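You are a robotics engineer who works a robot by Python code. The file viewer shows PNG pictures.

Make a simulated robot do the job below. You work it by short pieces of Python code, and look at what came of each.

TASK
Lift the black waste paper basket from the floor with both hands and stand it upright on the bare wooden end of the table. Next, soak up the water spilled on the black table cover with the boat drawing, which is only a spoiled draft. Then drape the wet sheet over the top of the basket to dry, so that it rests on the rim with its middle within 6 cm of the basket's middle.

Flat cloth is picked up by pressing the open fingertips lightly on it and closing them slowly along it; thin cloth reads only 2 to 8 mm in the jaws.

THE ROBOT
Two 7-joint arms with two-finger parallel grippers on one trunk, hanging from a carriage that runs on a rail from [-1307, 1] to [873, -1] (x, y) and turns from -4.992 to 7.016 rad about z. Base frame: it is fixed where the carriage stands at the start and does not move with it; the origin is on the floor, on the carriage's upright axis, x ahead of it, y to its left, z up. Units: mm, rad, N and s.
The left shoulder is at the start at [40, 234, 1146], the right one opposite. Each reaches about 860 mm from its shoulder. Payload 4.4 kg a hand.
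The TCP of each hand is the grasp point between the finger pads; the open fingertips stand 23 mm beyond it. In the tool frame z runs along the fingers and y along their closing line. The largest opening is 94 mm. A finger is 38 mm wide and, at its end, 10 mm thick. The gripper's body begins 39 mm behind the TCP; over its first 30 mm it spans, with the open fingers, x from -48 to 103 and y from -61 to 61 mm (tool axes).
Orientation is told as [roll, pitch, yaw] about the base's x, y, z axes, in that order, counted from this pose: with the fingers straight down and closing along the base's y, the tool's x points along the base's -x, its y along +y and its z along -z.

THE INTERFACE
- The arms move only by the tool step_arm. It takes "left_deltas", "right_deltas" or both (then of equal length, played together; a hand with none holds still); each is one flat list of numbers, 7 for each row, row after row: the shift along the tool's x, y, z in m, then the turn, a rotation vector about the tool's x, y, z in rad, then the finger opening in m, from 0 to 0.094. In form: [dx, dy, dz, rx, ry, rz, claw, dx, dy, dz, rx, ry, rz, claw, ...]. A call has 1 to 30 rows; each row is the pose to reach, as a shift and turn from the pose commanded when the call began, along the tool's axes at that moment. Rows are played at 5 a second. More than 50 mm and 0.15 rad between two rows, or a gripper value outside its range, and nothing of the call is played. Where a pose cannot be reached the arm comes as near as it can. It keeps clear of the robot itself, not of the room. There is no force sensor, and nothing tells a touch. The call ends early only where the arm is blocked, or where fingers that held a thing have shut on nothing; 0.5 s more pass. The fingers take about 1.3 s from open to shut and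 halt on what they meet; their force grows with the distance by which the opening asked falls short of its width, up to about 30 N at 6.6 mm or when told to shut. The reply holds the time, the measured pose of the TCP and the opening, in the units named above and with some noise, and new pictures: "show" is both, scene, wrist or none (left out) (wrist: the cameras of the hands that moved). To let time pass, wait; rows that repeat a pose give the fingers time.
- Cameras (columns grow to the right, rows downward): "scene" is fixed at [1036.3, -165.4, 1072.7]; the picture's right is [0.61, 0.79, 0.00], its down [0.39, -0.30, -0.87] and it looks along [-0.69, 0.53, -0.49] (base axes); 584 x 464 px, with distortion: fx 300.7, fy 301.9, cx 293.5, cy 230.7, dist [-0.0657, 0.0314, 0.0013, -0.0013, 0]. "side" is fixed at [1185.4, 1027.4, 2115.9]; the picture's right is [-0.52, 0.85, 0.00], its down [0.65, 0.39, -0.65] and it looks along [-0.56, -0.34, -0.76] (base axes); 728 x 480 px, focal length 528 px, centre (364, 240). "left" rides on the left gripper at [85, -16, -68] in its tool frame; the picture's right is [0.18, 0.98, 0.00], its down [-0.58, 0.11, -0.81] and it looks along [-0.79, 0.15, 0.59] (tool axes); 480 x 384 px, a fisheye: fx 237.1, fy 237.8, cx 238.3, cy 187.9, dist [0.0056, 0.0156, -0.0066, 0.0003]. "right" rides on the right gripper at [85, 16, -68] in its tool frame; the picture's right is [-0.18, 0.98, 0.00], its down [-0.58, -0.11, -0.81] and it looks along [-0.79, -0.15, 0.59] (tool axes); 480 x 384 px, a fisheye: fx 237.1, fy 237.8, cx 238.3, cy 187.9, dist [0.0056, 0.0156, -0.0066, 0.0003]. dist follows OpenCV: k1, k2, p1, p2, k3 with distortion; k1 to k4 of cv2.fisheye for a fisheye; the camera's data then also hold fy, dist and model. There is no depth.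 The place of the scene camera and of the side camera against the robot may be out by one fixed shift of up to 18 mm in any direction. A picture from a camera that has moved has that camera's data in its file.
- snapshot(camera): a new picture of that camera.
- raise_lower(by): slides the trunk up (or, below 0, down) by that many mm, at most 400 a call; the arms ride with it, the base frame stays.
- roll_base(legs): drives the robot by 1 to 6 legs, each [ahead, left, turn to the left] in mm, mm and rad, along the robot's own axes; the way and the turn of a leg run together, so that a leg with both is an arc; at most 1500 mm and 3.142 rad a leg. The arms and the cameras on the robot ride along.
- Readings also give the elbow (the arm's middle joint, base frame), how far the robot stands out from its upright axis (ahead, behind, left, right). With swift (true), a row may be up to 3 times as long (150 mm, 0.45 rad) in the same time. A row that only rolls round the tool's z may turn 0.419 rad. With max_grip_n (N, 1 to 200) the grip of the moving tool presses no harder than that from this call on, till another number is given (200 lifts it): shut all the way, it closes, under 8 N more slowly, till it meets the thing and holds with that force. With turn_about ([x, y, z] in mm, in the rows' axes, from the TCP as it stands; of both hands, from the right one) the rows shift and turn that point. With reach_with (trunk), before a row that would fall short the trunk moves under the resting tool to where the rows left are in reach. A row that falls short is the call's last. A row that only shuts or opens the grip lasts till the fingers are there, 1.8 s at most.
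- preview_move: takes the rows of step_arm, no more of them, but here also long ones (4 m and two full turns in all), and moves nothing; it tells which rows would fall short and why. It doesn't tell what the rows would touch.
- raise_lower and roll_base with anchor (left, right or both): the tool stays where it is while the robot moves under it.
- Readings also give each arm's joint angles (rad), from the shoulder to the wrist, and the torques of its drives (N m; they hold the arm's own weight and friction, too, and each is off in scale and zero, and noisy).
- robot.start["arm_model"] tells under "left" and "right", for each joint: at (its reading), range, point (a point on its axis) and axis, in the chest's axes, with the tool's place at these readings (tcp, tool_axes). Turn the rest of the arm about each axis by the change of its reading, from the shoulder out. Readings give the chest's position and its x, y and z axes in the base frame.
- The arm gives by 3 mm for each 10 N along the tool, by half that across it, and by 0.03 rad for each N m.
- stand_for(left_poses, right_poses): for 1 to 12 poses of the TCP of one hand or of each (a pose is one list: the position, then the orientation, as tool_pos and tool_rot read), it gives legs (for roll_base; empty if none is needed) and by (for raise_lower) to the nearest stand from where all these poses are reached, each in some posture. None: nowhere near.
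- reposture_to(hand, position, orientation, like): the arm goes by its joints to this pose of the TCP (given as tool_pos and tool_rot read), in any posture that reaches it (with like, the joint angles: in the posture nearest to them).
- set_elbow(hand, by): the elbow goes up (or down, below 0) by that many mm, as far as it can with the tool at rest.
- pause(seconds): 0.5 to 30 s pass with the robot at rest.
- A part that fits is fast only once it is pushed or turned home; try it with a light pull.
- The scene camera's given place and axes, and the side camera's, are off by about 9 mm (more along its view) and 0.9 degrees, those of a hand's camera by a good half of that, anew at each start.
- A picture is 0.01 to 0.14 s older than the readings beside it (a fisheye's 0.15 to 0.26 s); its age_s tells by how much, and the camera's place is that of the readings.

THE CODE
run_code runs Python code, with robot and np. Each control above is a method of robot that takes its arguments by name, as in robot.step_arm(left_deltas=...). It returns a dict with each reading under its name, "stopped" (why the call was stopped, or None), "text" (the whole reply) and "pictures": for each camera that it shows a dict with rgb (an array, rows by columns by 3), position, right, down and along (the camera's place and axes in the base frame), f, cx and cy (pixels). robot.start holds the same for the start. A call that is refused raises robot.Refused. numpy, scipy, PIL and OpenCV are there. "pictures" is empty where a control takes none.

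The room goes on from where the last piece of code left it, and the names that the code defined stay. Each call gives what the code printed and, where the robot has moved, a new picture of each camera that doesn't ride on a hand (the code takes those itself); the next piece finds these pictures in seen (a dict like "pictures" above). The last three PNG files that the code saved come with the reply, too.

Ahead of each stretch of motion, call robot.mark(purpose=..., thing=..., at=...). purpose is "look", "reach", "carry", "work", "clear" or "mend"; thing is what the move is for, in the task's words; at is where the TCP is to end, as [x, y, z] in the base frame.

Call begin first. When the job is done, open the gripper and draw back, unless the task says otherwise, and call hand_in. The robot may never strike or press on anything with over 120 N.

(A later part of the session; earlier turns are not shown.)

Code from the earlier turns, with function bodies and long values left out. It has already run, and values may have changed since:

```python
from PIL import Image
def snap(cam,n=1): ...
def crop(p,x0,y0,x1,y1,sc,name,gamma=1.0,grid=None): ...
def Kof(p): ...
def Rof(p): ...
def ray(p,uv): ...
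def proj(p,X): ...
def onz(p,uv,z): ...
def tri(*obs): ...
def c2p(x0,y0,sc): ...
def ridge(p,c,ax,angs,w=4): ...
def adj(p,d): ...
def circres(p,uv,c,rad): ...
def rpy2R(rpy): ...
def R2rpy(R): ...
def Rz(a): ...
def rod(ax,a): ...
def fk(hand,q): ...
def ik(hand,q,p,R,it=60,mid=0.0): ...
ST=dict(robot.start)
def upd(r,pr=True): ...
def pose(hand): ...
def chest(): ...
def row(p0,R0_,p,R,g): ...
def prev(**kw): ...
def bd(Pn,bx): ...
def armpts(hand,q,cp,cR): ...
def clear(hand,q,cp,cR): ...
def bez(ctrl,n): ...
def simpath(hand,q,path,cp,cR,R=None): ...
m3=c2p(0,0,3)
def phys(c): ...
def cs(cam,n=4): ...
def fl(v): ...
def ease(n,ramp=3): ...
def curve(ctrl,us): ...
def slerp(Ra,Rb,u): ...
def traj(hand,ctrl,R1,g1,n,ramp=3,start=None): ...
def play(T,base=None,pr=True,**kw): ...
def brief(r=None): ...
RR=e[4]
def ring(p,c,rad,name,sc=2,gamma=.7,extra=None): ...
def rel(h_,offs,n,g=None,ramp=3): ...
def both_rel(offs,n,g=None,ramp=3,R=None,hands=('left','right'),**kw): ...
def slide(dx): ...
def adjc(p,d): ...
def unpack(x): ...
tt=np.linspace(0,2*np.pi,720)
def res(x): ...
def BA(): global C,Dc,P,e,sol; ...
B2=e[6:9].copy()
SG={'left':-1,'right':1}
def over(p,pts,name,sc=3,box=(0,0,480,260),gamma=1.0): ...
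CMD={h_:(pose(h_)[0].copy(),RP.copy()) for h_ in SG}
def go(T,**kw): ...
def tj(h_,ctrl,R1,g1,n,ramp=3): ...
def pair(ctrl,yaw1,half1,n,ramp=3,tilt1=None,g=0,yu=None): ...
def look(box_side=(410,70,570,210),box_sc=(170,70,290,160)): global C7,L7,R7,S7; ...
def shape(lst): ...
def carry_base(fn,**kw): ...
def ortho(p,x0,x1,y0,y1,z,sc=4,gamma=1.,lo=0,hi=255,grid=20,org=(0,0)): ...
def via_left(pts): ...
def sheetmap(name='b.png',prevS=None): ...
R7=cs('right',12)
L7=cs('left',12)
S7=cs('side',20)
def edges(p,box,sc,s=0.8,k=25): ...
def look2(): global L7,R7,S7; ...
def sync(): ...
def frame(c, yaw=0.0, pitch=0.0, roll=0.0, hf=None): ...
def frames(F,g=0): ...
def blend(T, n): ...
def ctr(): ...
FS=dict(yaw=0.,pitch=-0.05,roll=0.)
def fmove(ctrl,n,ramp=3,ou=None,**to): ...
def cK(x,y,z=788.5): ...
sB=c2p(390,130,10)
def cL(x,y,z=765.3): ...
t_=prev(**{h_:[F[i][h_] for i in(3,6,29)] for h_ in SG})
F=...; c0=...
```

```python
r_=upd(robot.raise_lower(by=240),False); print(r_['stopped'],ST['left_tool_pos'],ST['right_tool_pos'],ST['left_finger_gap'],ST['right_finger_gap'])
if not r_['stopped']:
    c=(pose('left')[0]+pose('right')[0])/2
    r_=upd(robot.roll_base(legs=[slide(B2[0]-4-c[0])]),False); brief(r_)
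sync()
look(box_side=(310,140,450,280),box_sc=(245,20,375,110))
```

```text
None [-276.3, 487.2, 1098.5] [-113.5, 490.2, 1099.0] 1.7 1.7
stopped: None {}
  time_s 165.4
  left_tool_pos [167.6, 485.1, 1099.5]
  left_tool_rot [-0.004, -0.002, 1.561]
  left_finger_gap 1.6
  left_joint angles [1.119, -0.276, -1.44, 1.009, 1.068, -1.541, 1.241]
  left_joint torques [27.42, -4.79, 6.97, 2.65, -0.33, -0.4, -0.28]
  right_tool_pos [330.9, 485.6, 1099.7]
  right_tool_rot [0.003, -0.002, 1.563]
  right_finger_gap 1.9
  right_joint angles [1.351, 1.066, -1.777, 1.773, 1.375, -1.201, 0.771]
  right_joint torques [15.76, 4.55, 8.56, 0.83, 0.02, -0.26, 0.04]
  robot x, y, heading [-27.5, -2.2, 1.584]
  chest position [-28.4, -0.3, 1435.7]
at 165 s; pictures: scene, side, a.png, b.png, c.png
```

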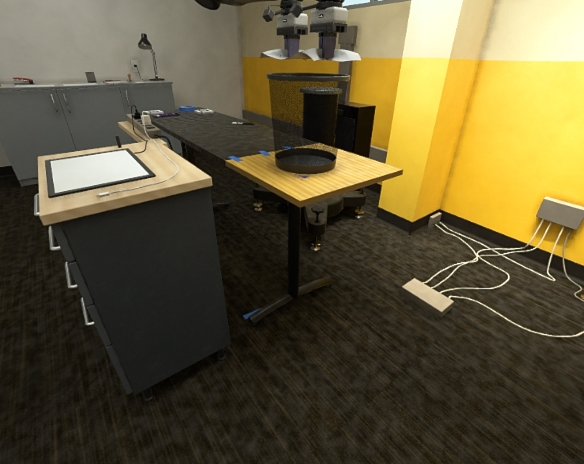

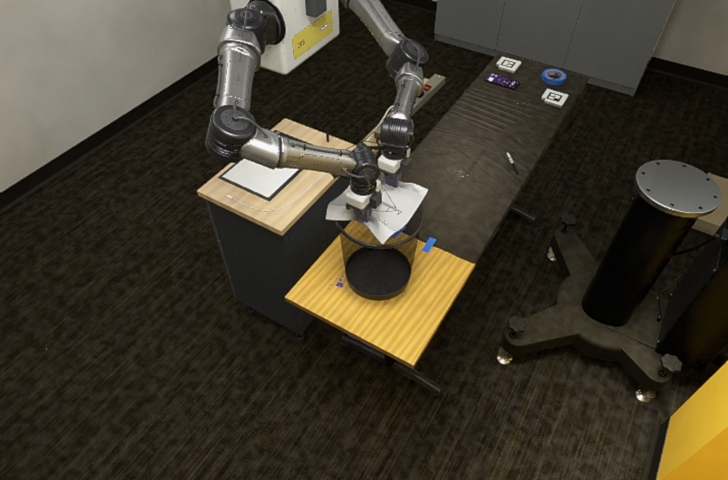

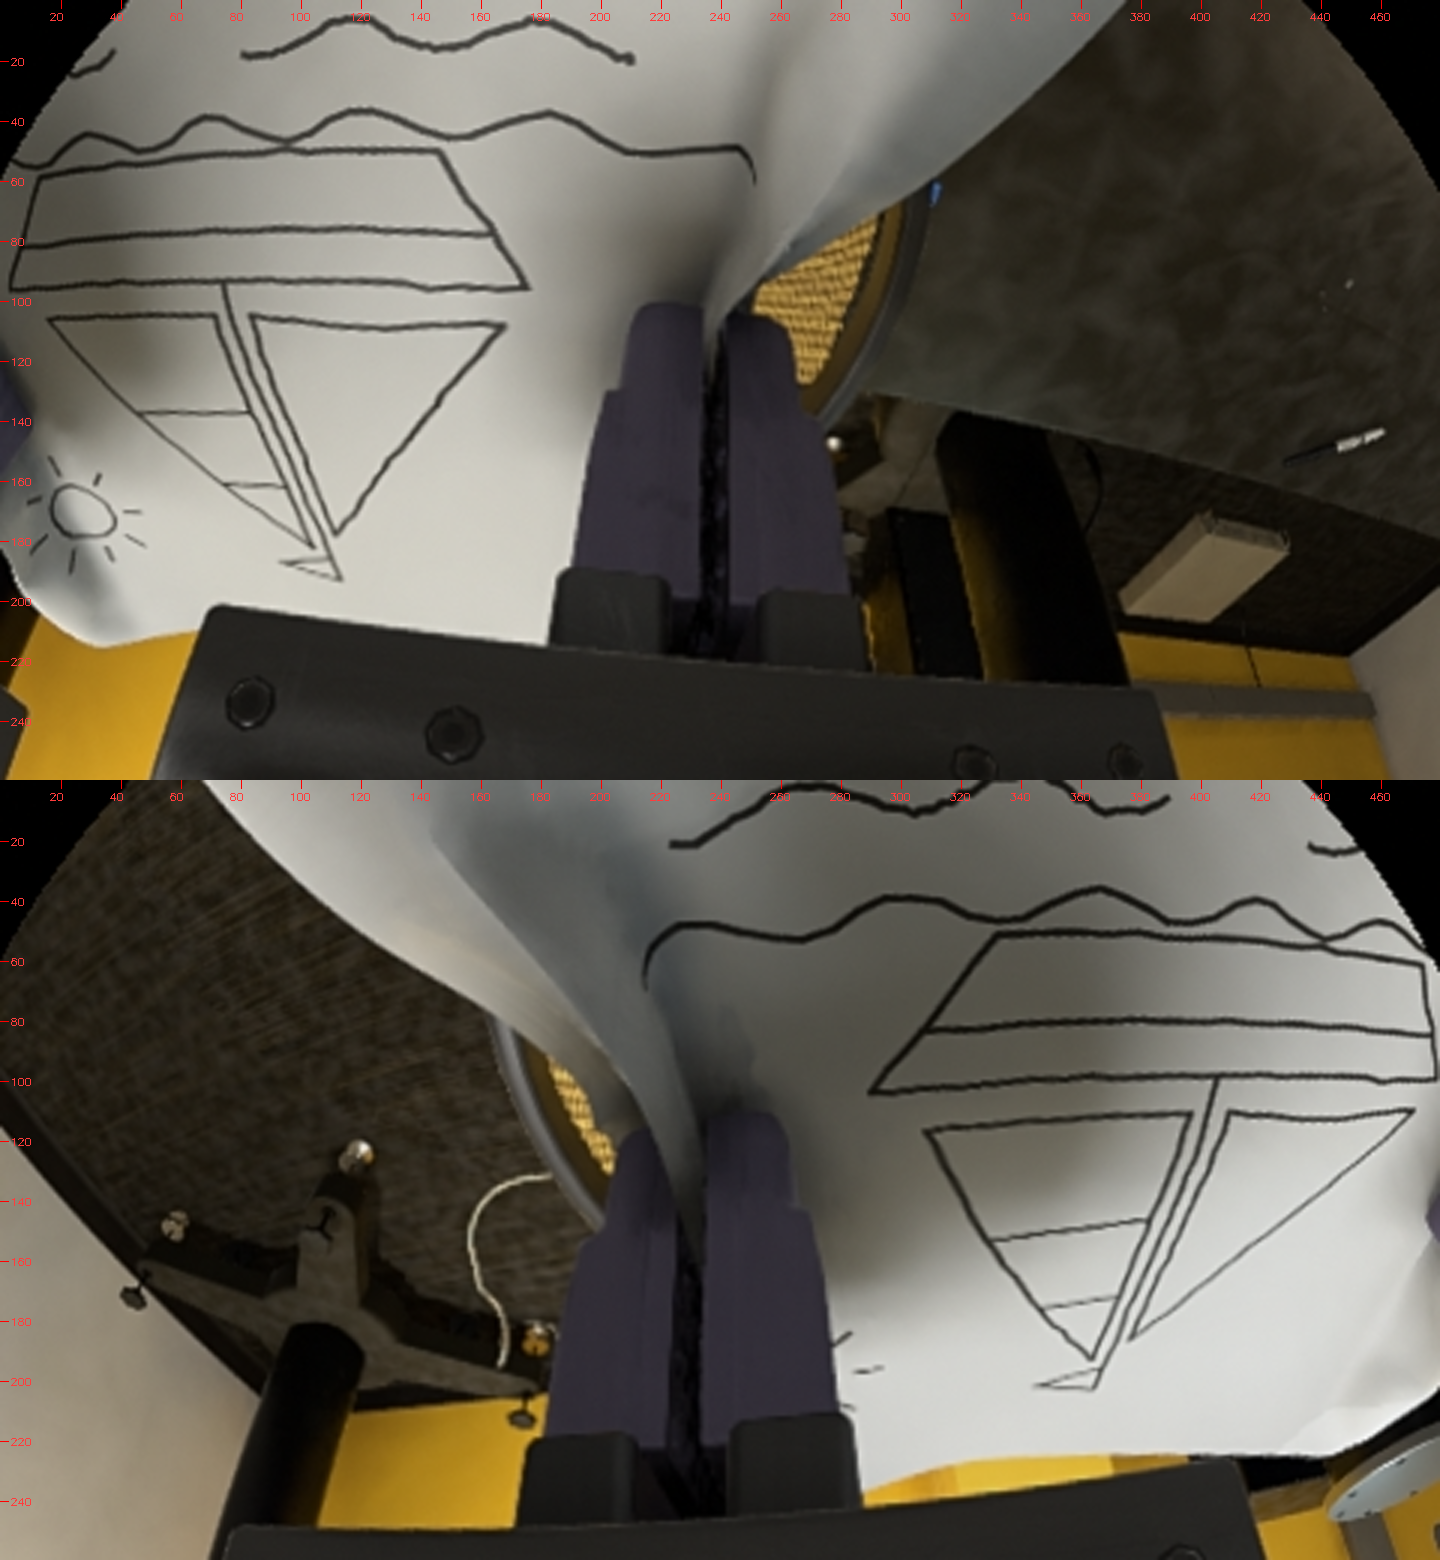

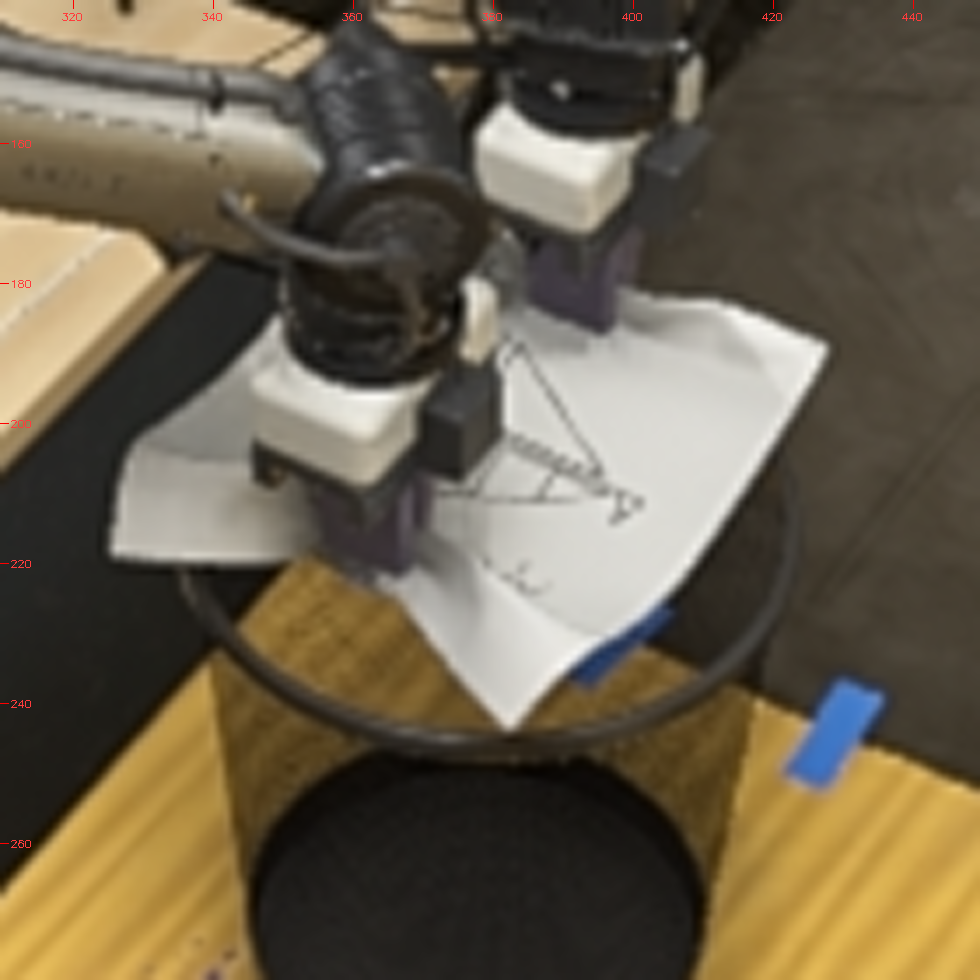

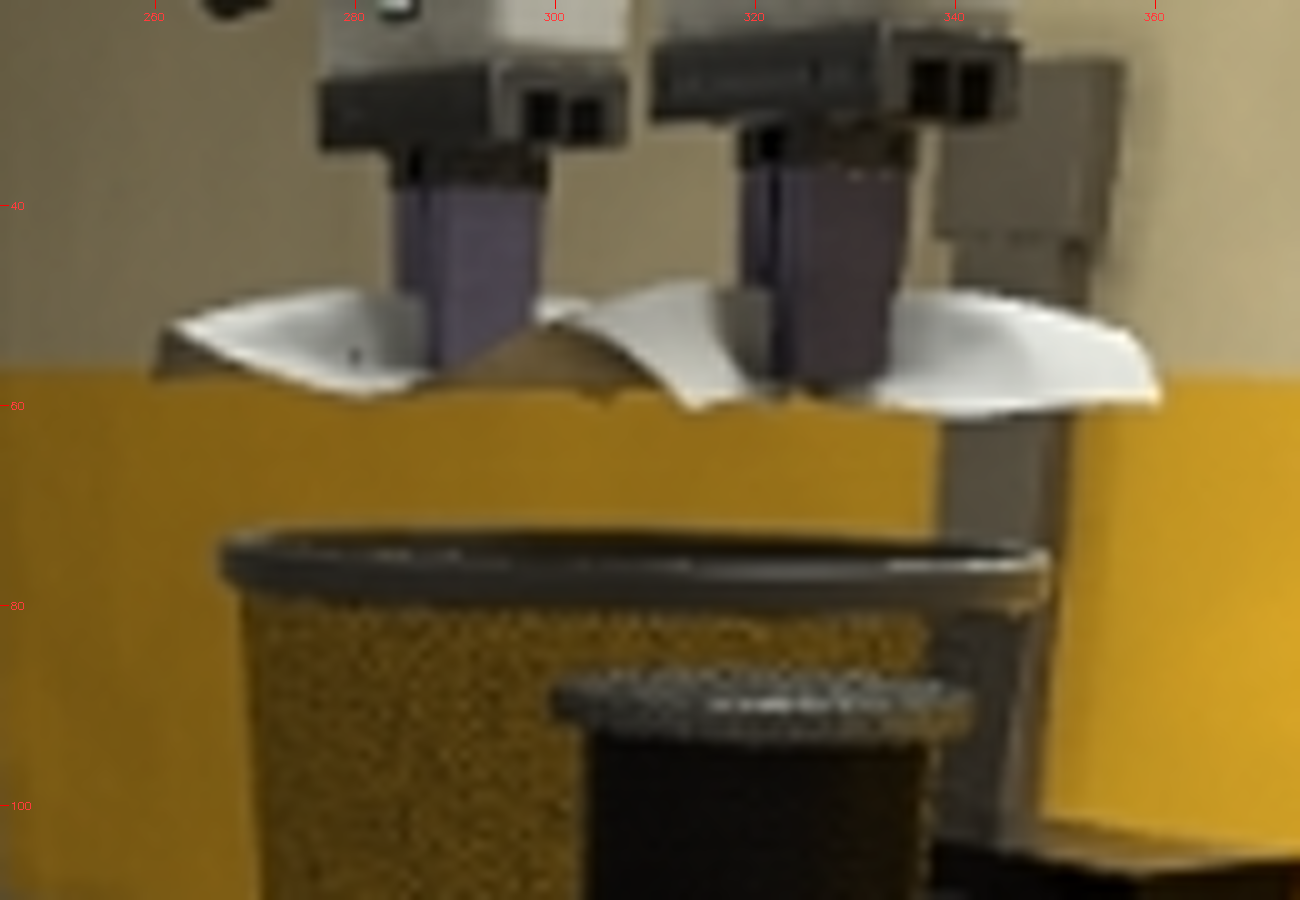

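```python
RING=lambda z,r:np.c_[B2[0]+r*np.cos(tt[::8]),B2[1]+r*np.sin(tt[::8]),np.full(90,z)]
TIPS=np.array([pose(h_)[0]+pose(h_)[1]@[x,y,23] for h_ in SG for x in(-19,19) for y in(-11,11)])
PT=np.r_[RING(1028.5,RR),TIPS]
over(S7,PT,'b.png',7,(310,140,450,280)); over(C7,PT,'c.png',10,(245,20,375,110))
over(L7,RING(1028.5,RR),'a.png',4,(200,30,360,170),0.7); A_=np.array(Image.open('a.png')); over(R7,RING(1028.5,RR),'a.png',4,(110,40,270,180),0.7); Image.fromarray(np.hstack([A_,np.array(Image.open('a.png'))])).save('a.png')
print(B2,RR)
```

```text
[ 246.27   491.029 1021.564] 127.09492096163316
at 165 s; pictures: b.png, c.png, a.png
```

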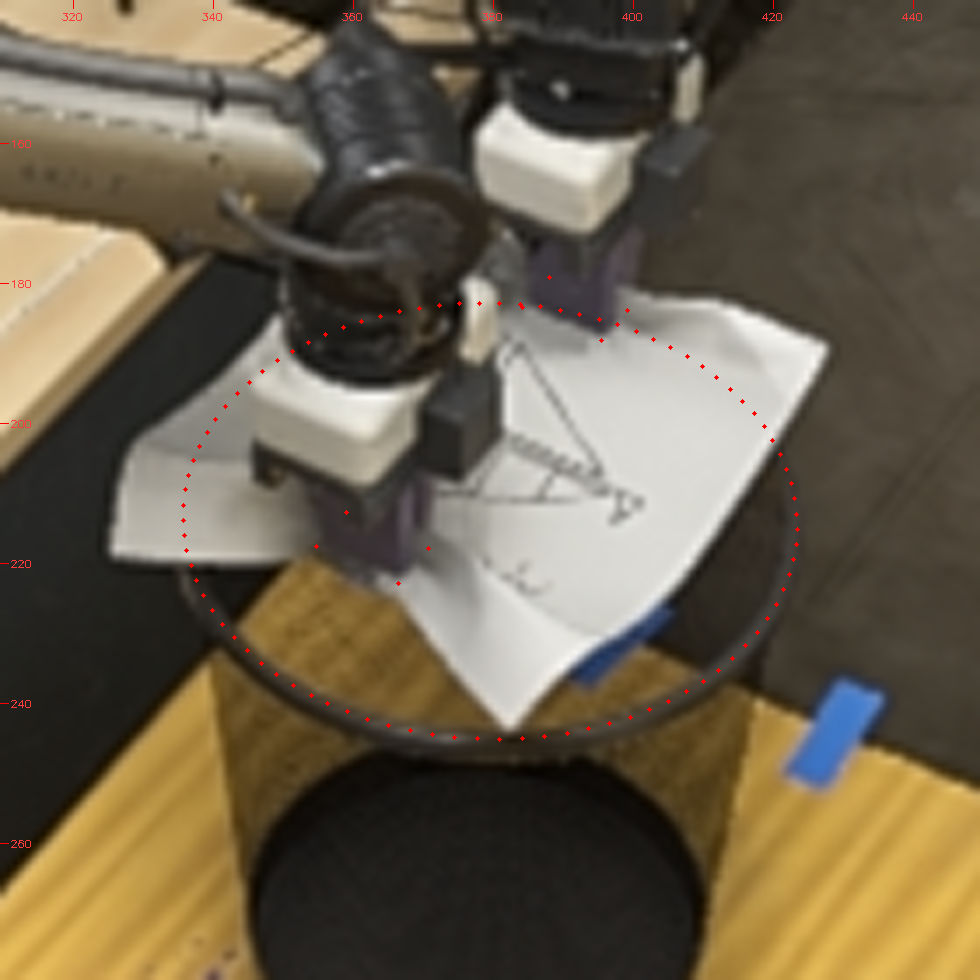

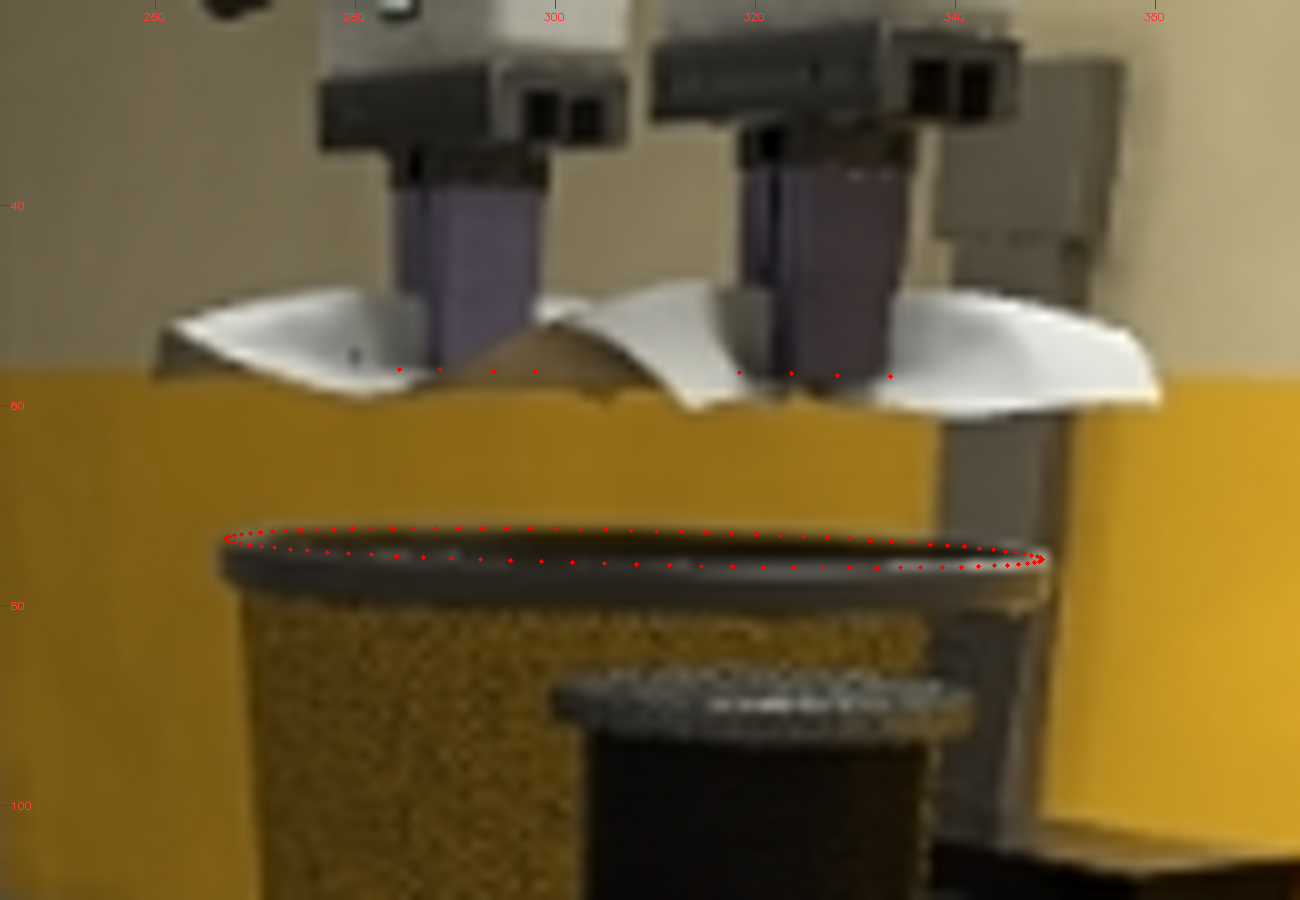

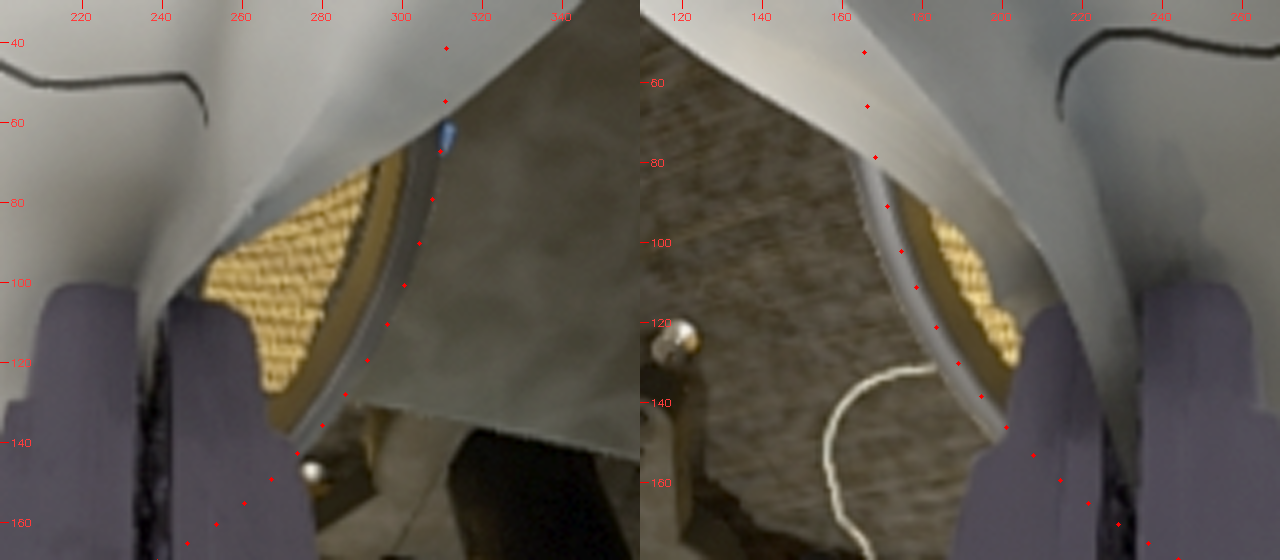

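```python
FS.update(yaw=0.,pitch=0.,roll=0.)
F=fmove([[243.5,490,1080],[243.5,490,1056.5]],6,ramp=3)
robot.mark(purpose='carry',thing='wet sheet',at=fl(F[-1]['left'][0]))
r_=go(frames(F))
look(box_side=(310,140,450,280),box_sc=(245,30,375,120))
```

```text
stopped: None {"left joints allow a turn about the tool's z of": [4.189, -1.92], "right joints allow a turn about the tool's z of": [2.269, -3.665]}
  time_s 166.9
  left_tool_pos [160.0, 489.8, 1056.1]
  left_tool_rot [-0.006, 0.001, 1.567]
  left_finger_gap 1.6
  left_joint angles [1.061, -0.284, -1.463, 0.92, 1.031, -1.463, 1.192]
  left_joint torques [26.89, -3.47, 5.84, 3.28, -0.52, -0.45, -0.24]
  right_tool_pos [324.7, 490.3, 1056.9]
  right_tool_rot [0.008, -0.002, 1.57]
  right_finger_gap 1.9
  right_joint angles [1.274, 1.011, -1.785, 1.695, 1.342, -1.127, 0.759]
  right_joint torques [15.76, 6.3, 8.01, 0.67, -0.28, -0.55, 0.03]
  robot x, y, heading [-27.0, -2.2, 1.584]
  chest position [-28.0, -0.5, 1435.7]
left meas-cmd [-1.5 -0.2 -0.4]
right meas-cmd [-0.8  0.3  0.4]
at 167 s; pictures: scene, side, a.png, b.png, c.png
```

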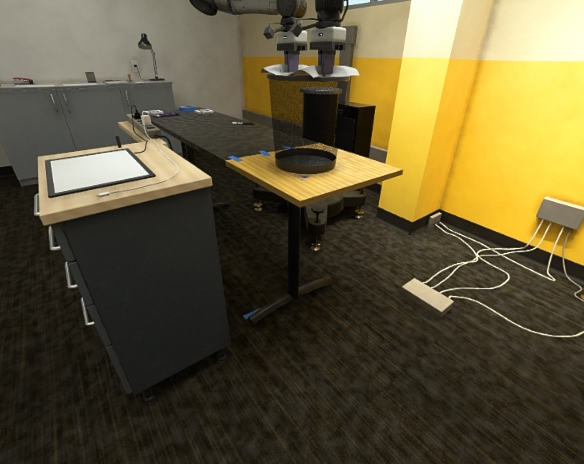

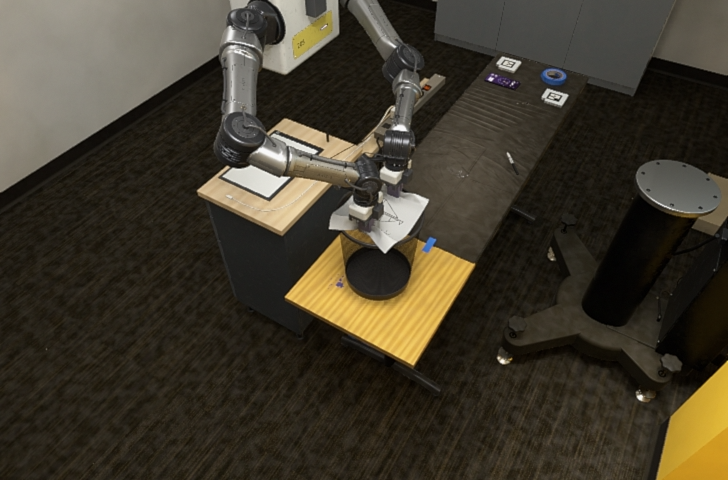

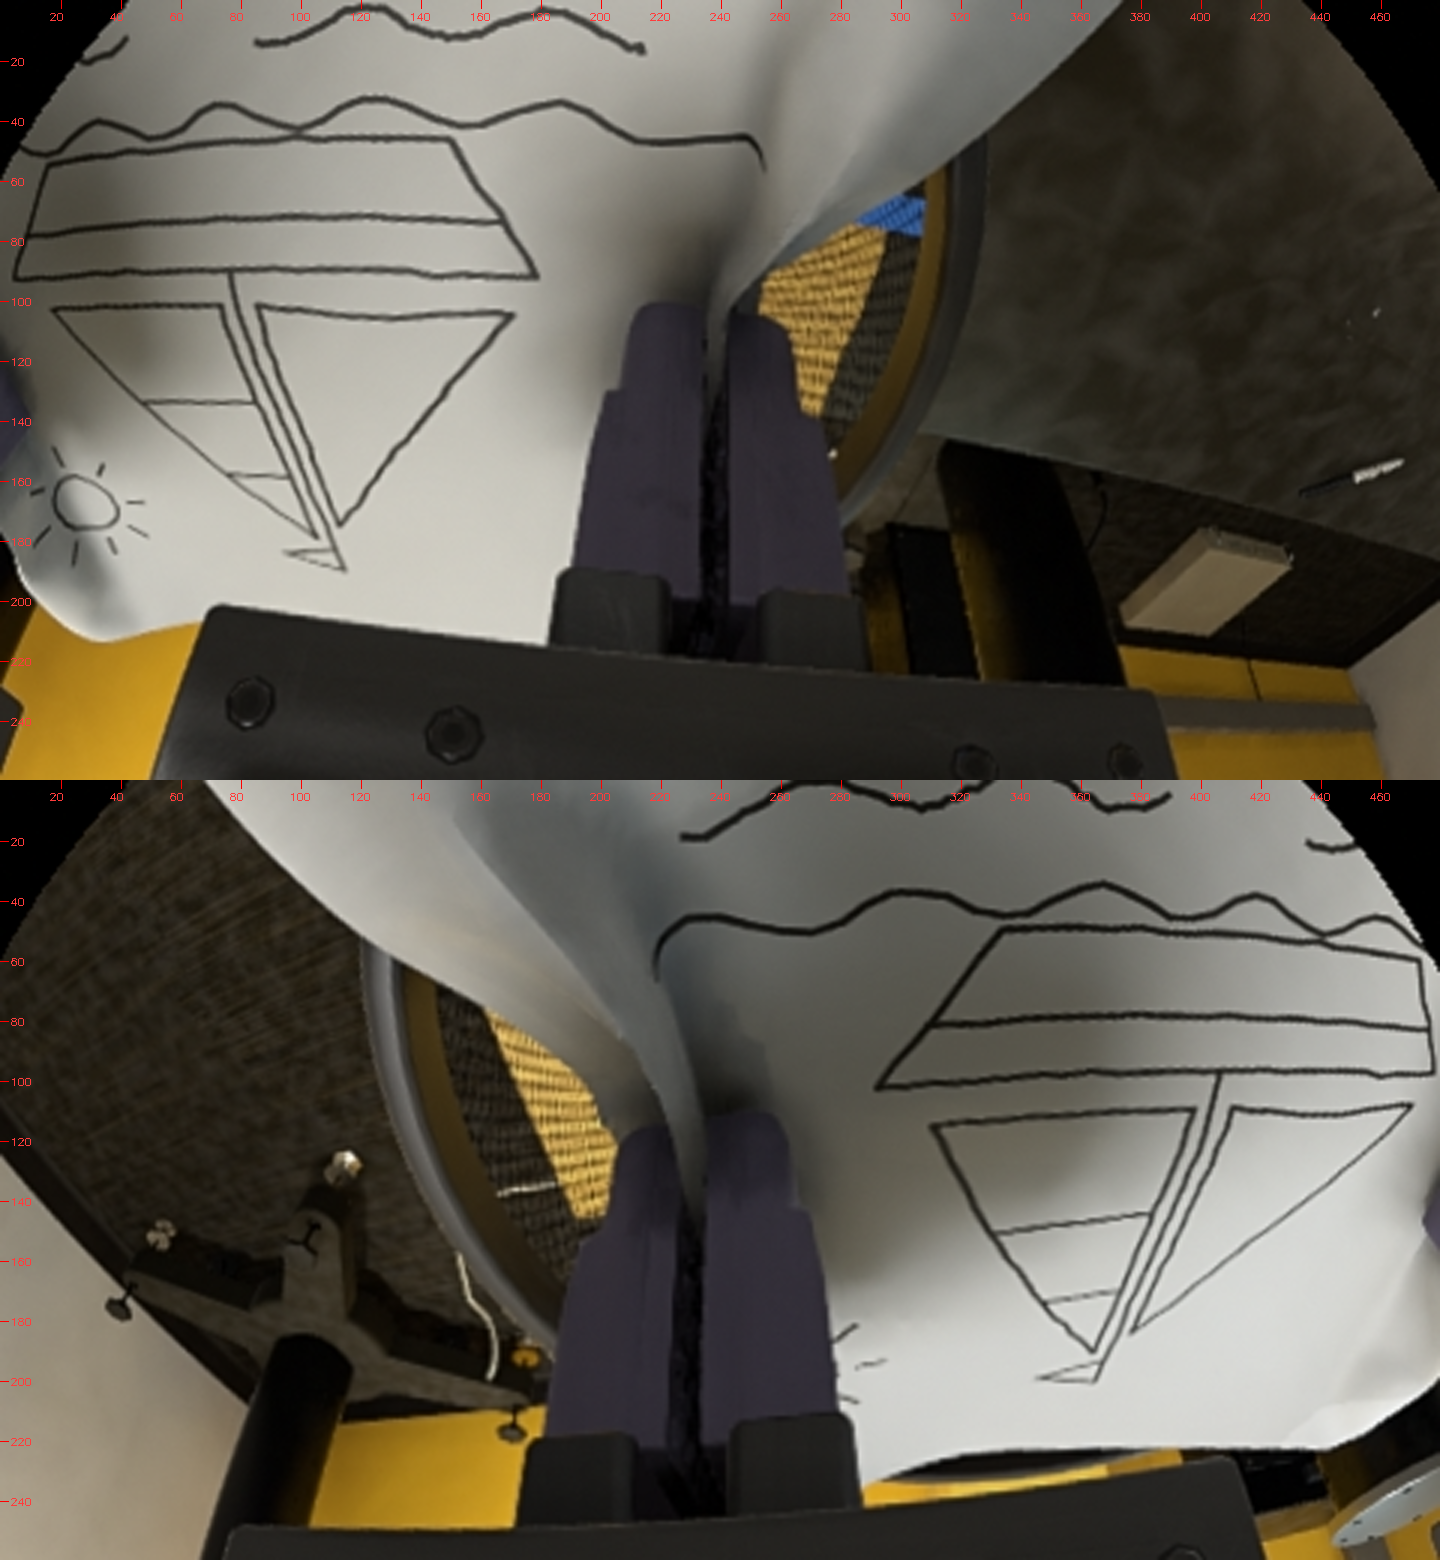

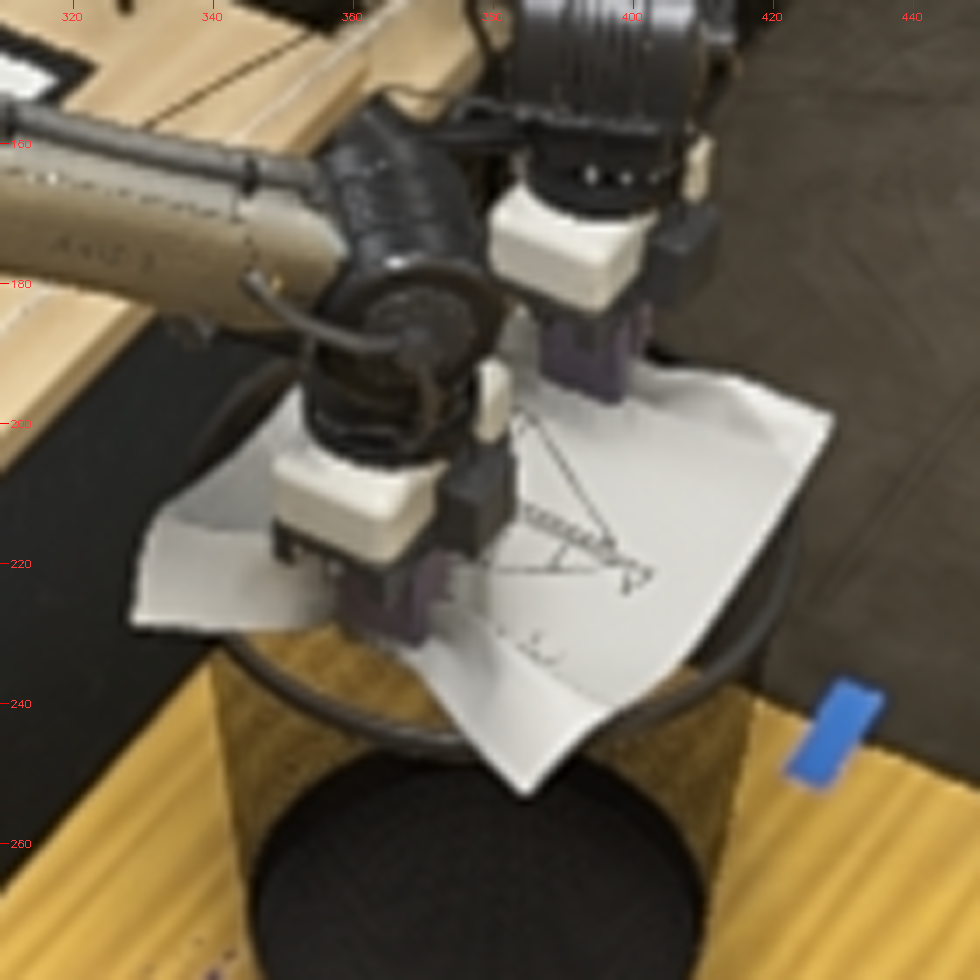

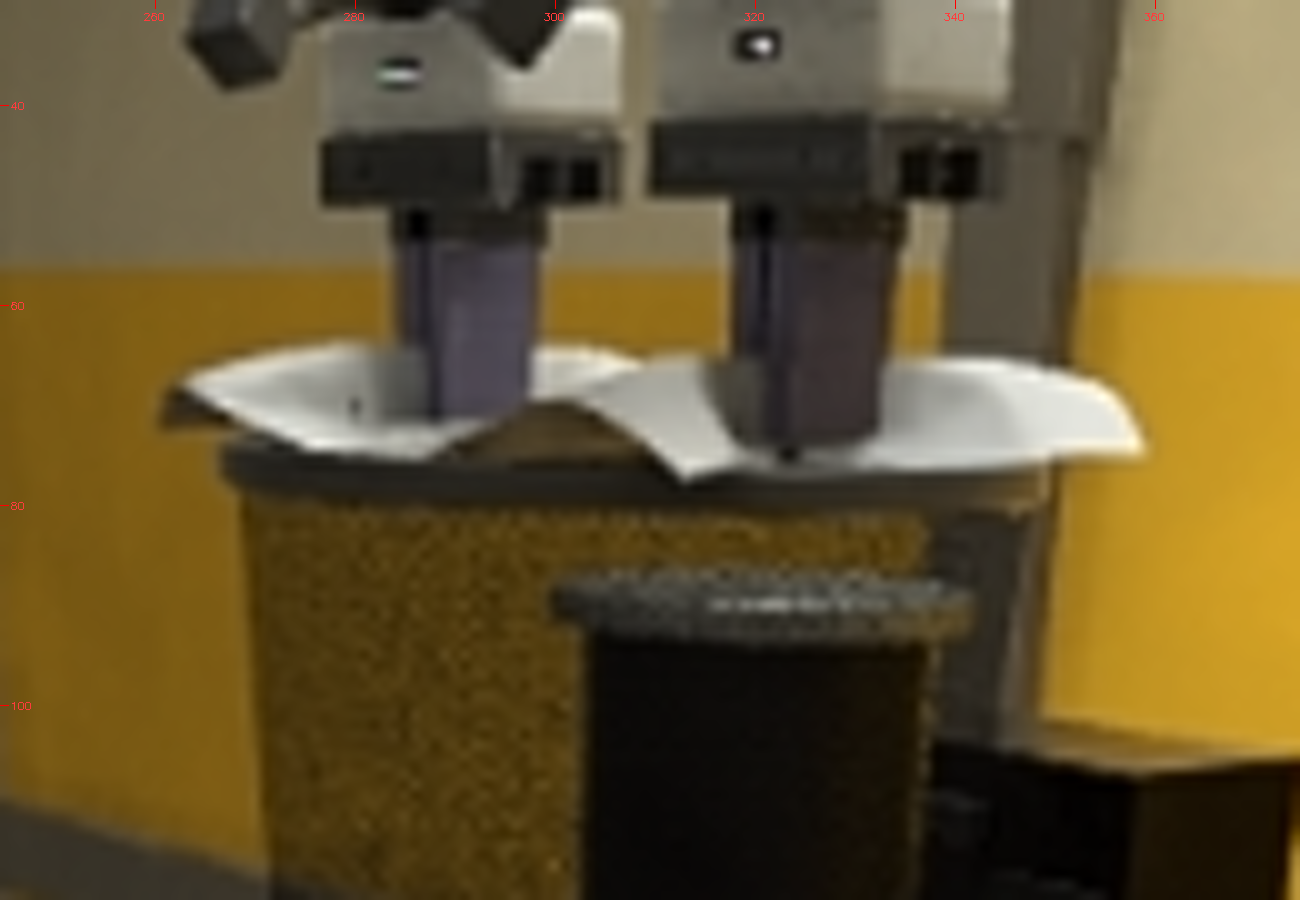

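```python
def release(h_):
    p0,R=CMD[h_]; gs=(8,14,20,26,32,38,44,50,56,60,60); gp=(2,)+gs[:-1]
    return {h_:[(p0+[SG[h_]*(g0-2)/2*0.9,0,5*(g0-2)/58],R,g) for g,g0 in zip(gs,gp)]}
T=release('right')
robot.mark(purpose='clear',thing='wet sheet',at=fl(T['right'][-1][0]))
r_=go(T)
look(box_side=(310,140,450,280),box_sc=(245,30,375,120))
```

```text
stopped: None {"right joints allow a turn about the tool's z of": [2.269, -3.665]}
  time_s 170.0
  left_tool_pos [159.6, 490.1, 1056.0]
  left_tool_rot [-0.004, -0.001, 1.57]
  left_finger_gap 1.8
  left_joint angles [1.061, -0.283, -1.463, 0.922, 1.031, -1.466, 1.194]
  left_joint torques [26.86, -6.45, 6.72, 3.47, -0.21, -0.08, -0.28]
  right_tool_pos [352.6, 490.7, 1061.3]
  right_tool_rot [0.0, 0.005, 1.571]
  right_finger_gap 59.6
  right_joint angles [1.276, 1.051, -1.775, 1.672, 1.367, -1.134, 0.689]
  right_joint torques [15.14, 4.92, 8.92, 1.79, 0.26, -0.09, 0.03]
  robot x, y, heading [-27.0, -2.2, 1.584]
  chest position [-28.0, -0.4, 1435.7]
right meas-cmd [ 1.   0.7 -0.2]
at 170 s; pictures: scene, side, a.png, b.png, c.png
```

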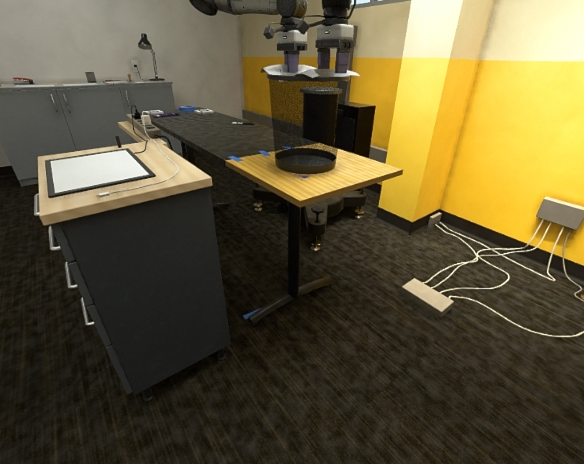

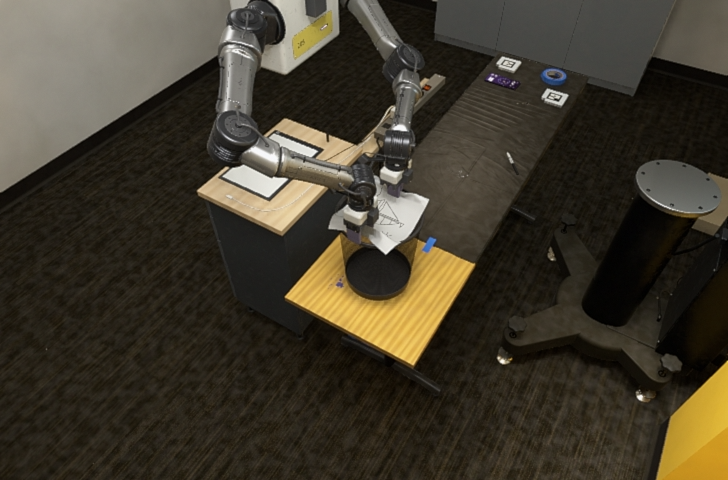

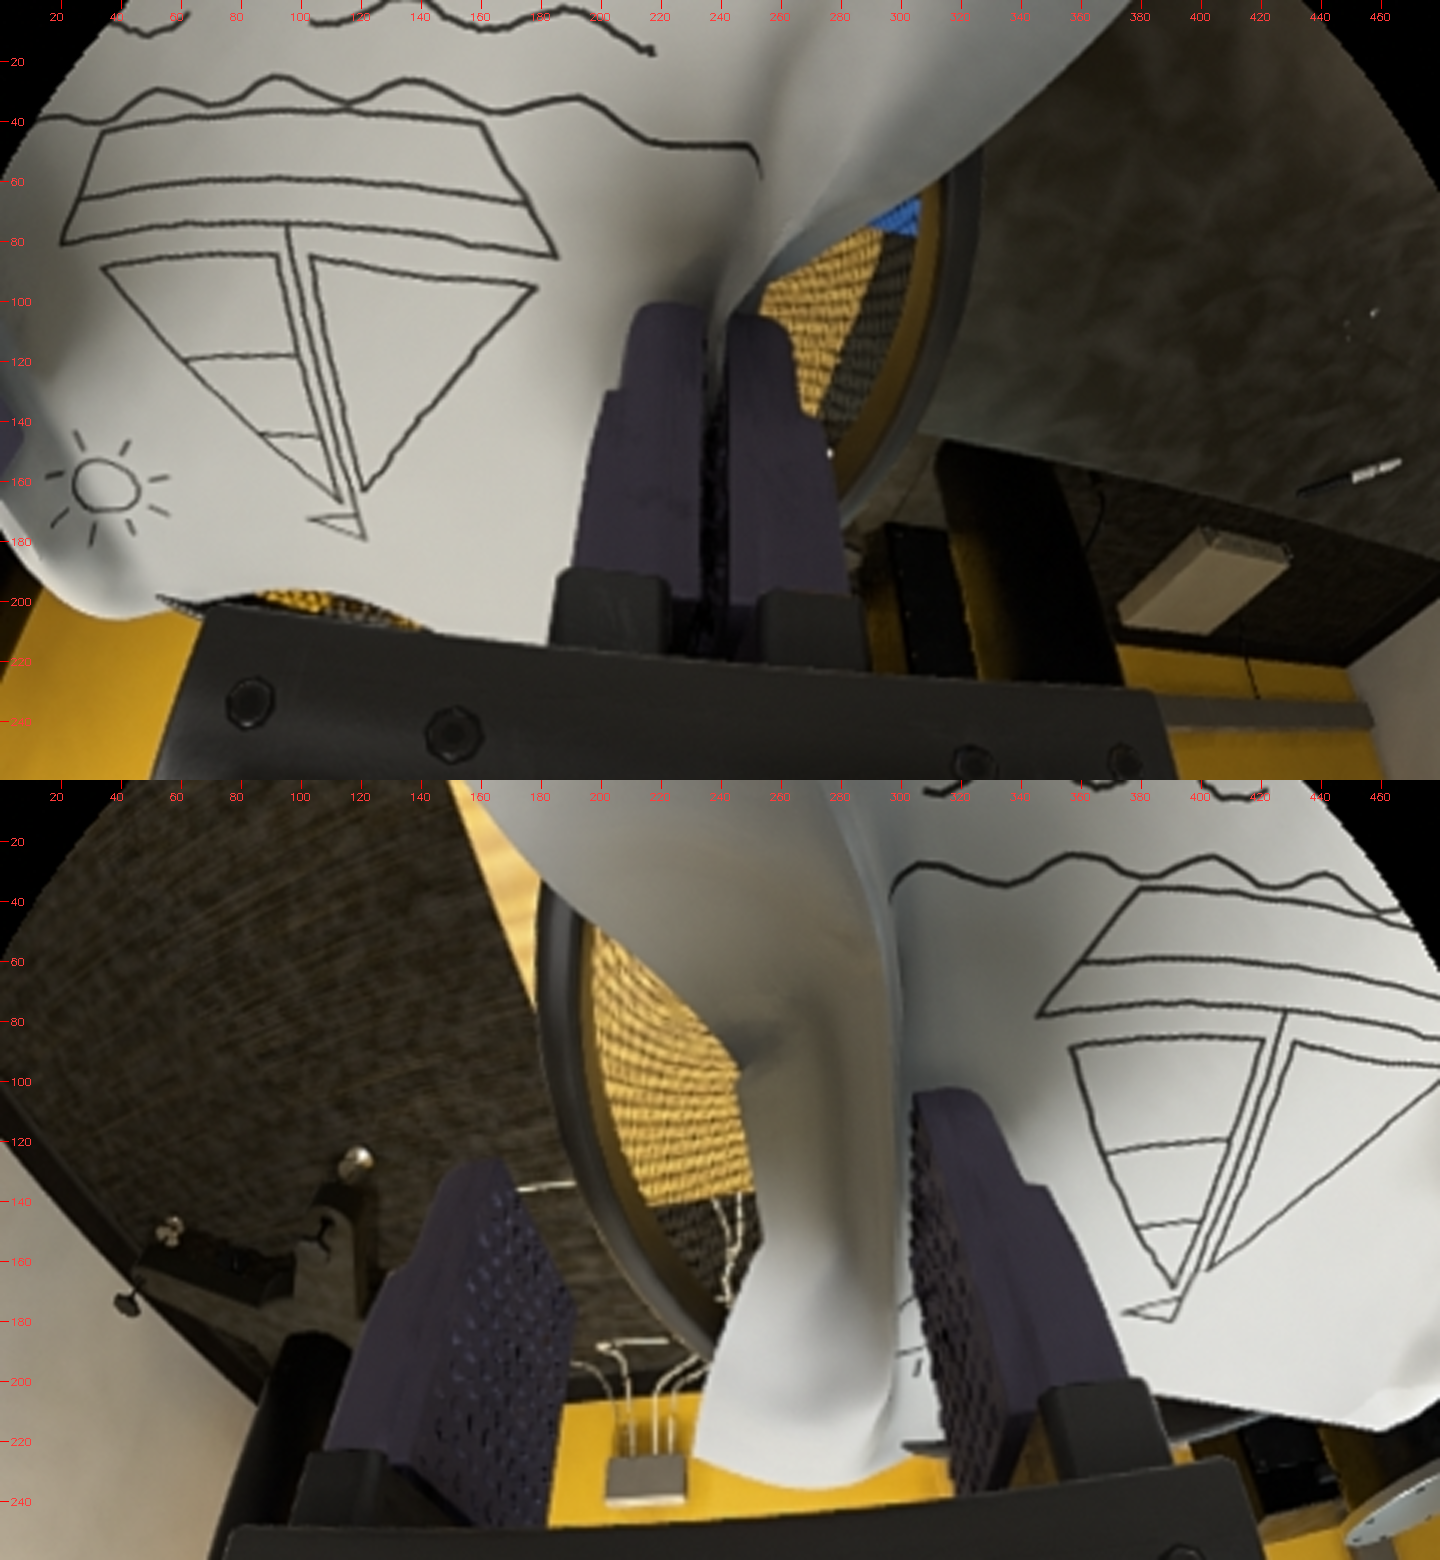

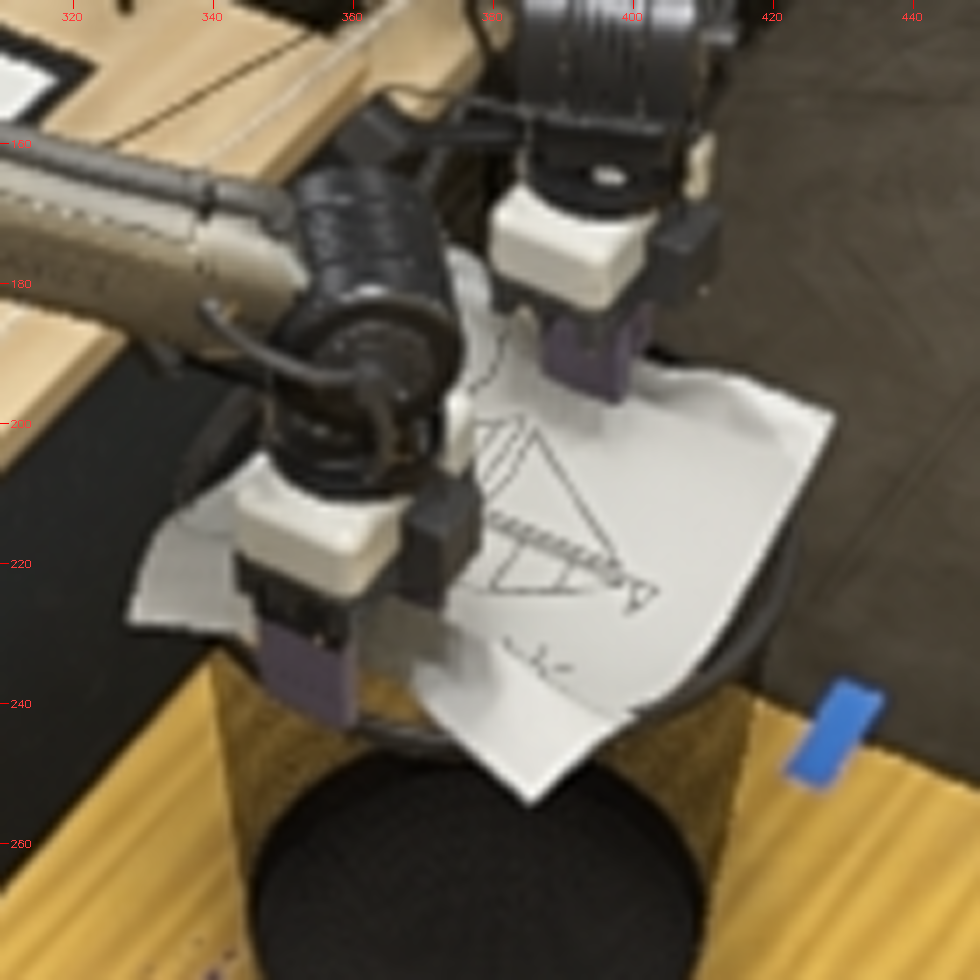

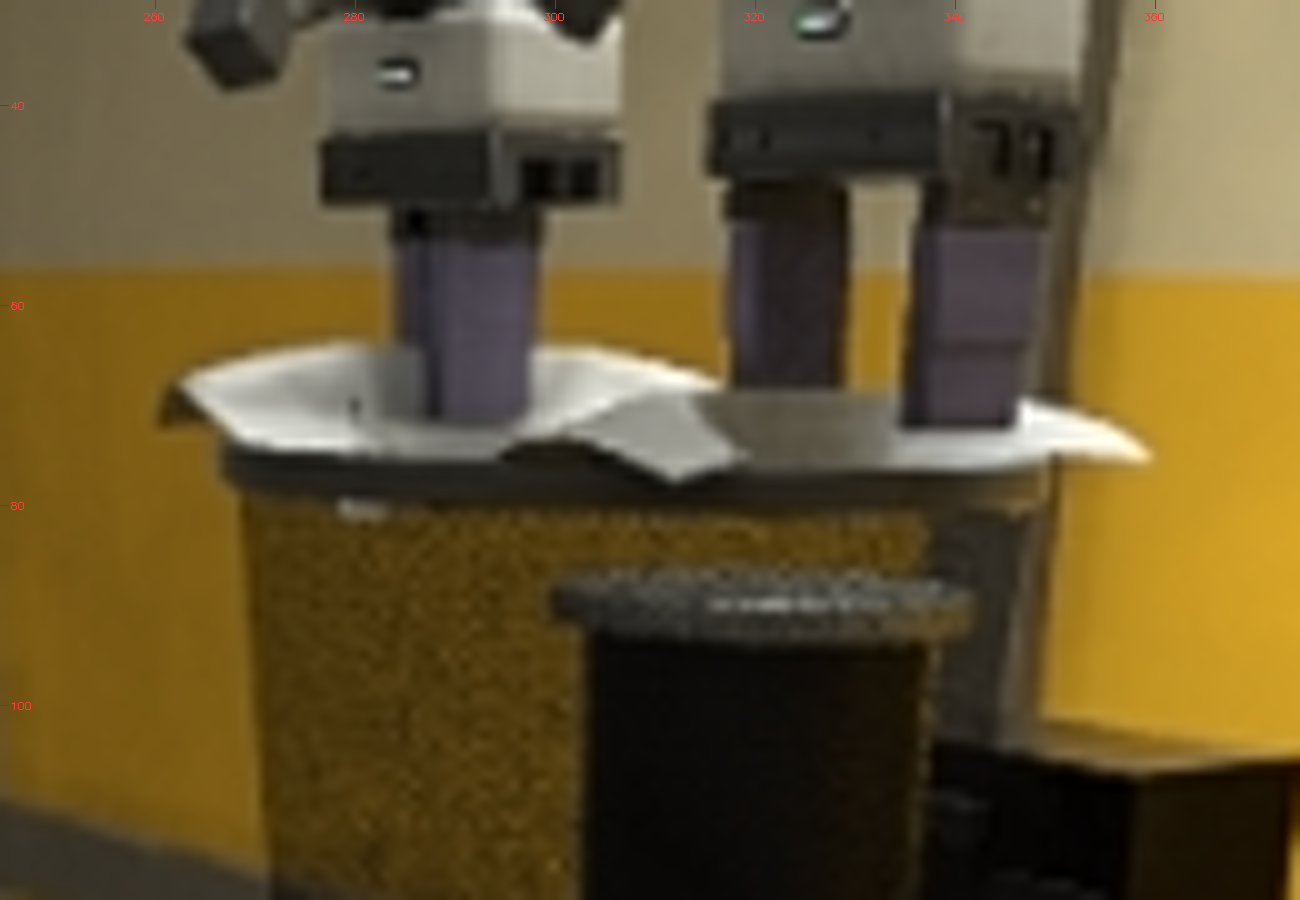

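```python
BCn=np.array([247.5,490,1030.])
sC=c2p(310,140,7); cC=c2p(245,30,10)
for nm,s_,c_ in(('nr',(127,623),(677,482)),('fr',(530,805),(1153,461))):
    X_,er=tri((S7,sC(*s_)),(C7,cC(*c_))); print(nm,X_-BCn,np.linalg.norm((X_-BCn)[:2]).round(),er)
for z in(1035,1045,1055): print('fl',onz(S7,sC(835,415),z)-BCn)
d_=ray(C7,cC(160,425))[0]
for y in(385,395,405): print('nl',C7['position']+d_*(y-C7['position'][1])/d_[1]-BCn)
for nm,l_,r2 in (('s1',(102,268),(1071,1047)),('s2',(538,287),(1445,1078)),('s3',(287,224),(1286,1011)),('s4',(366,540),(1171,1322)),('s7',(62,244),(1037,1017))):
    X_,er=tri((L7,m3(*l_)),(R7,m3(r2[0],r2[1]-780))); print(nm,X_-BCn,er)
```

```text
nr [128.8 -92.7  -4.2] 159.0 [0.2, 0.2]
fr [130.   95.5  -0.3] 161.0 [0.5, 0.5]
fl [-120.075  100.265    5.   ]
fl [-110.178  104.209   15.   ]
fl [-100.282  108.152   25.   ]
nl [-109.005 -105.       1.054]
nl [-124.984  -95.       0.405]
nl [-140.962  -85.      -0.243]
s1 [ 40.3  -9.9 -13.8] [0.9, 0.9]
s2 [-57.5  -8.4 -10.5] [0.3, 0.3]
s3 [ -7.8 -16.9 -16.3] [0.7, 0.7]
s4 [ -7.4  77.5 -14.6] [0.4, 0.4]
s7 [ 48.1 -17.4 -12.2] [0.7, 0.7]
at 170 s; pictures: none, as the robot has not moved
```

```python
p0,R=CMD['left']
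W=[((-1.5,0,-1.5),0),((-3,0,-4),0),((-4,0,-6),0),((-4,0,-7),0),((-4,0,-7),7),((-4,0,-7),11),((-4,0,-7),15),((-4,0,-6),19),((-4,0,-3),23),((-5,0,1),28),((-7,0,5),34),((-10,0,9),40),((-12,0,13),46),((-13,0,17),50)]
robot.mark(purpose='clear',thing='wet sheet',at=fl(p0+W[-1][0]))
r_=go({'left':[(p0+d_,R,g) for d_,g in W]})
look(box_side=(310,140,450,280),box_sc=(245,30,375,120))
```

```text
stopped: None {"left joints allow a turn about the tool's z of": [4.189, -1.92]}
  time_s 174.1
  left_tool_pos [148.8, 490.0, 1074.6]
  left_tool_rot [0.0, 0.001, 1.568]
  left_finger_gap 49.9
  left_joint angles [1.077, -0.237, -1.442, 1.011, 1.037, -1.515, 1.218]
  left_joint torques [28.09, -6.22, 7.06, 3.49, -0.21, -0.17, -0.25]
  right_tool_pos [352.3, 490.6, 1061.2]
  right_tool_rot [0.0, 0.005, 1.571]
  right_finger_gap 59.6
  right_joint angles [1.276, 1.051, -1.775, 1.672, 1.365, -1.134, 0.689]
  right_joint torques [15.16, 4.3, 8.87, 1.49, 0.14, -0.11, 0.07]
  robot x, y, heading [-27.0, -2.2, 1.584]
  chest position [-28.0, -0.4, 1435.7]
left meas-cmd [0.3 0.  1.1]
at 174 s; pictures: scene, side, a.png, b.png, c.png
```

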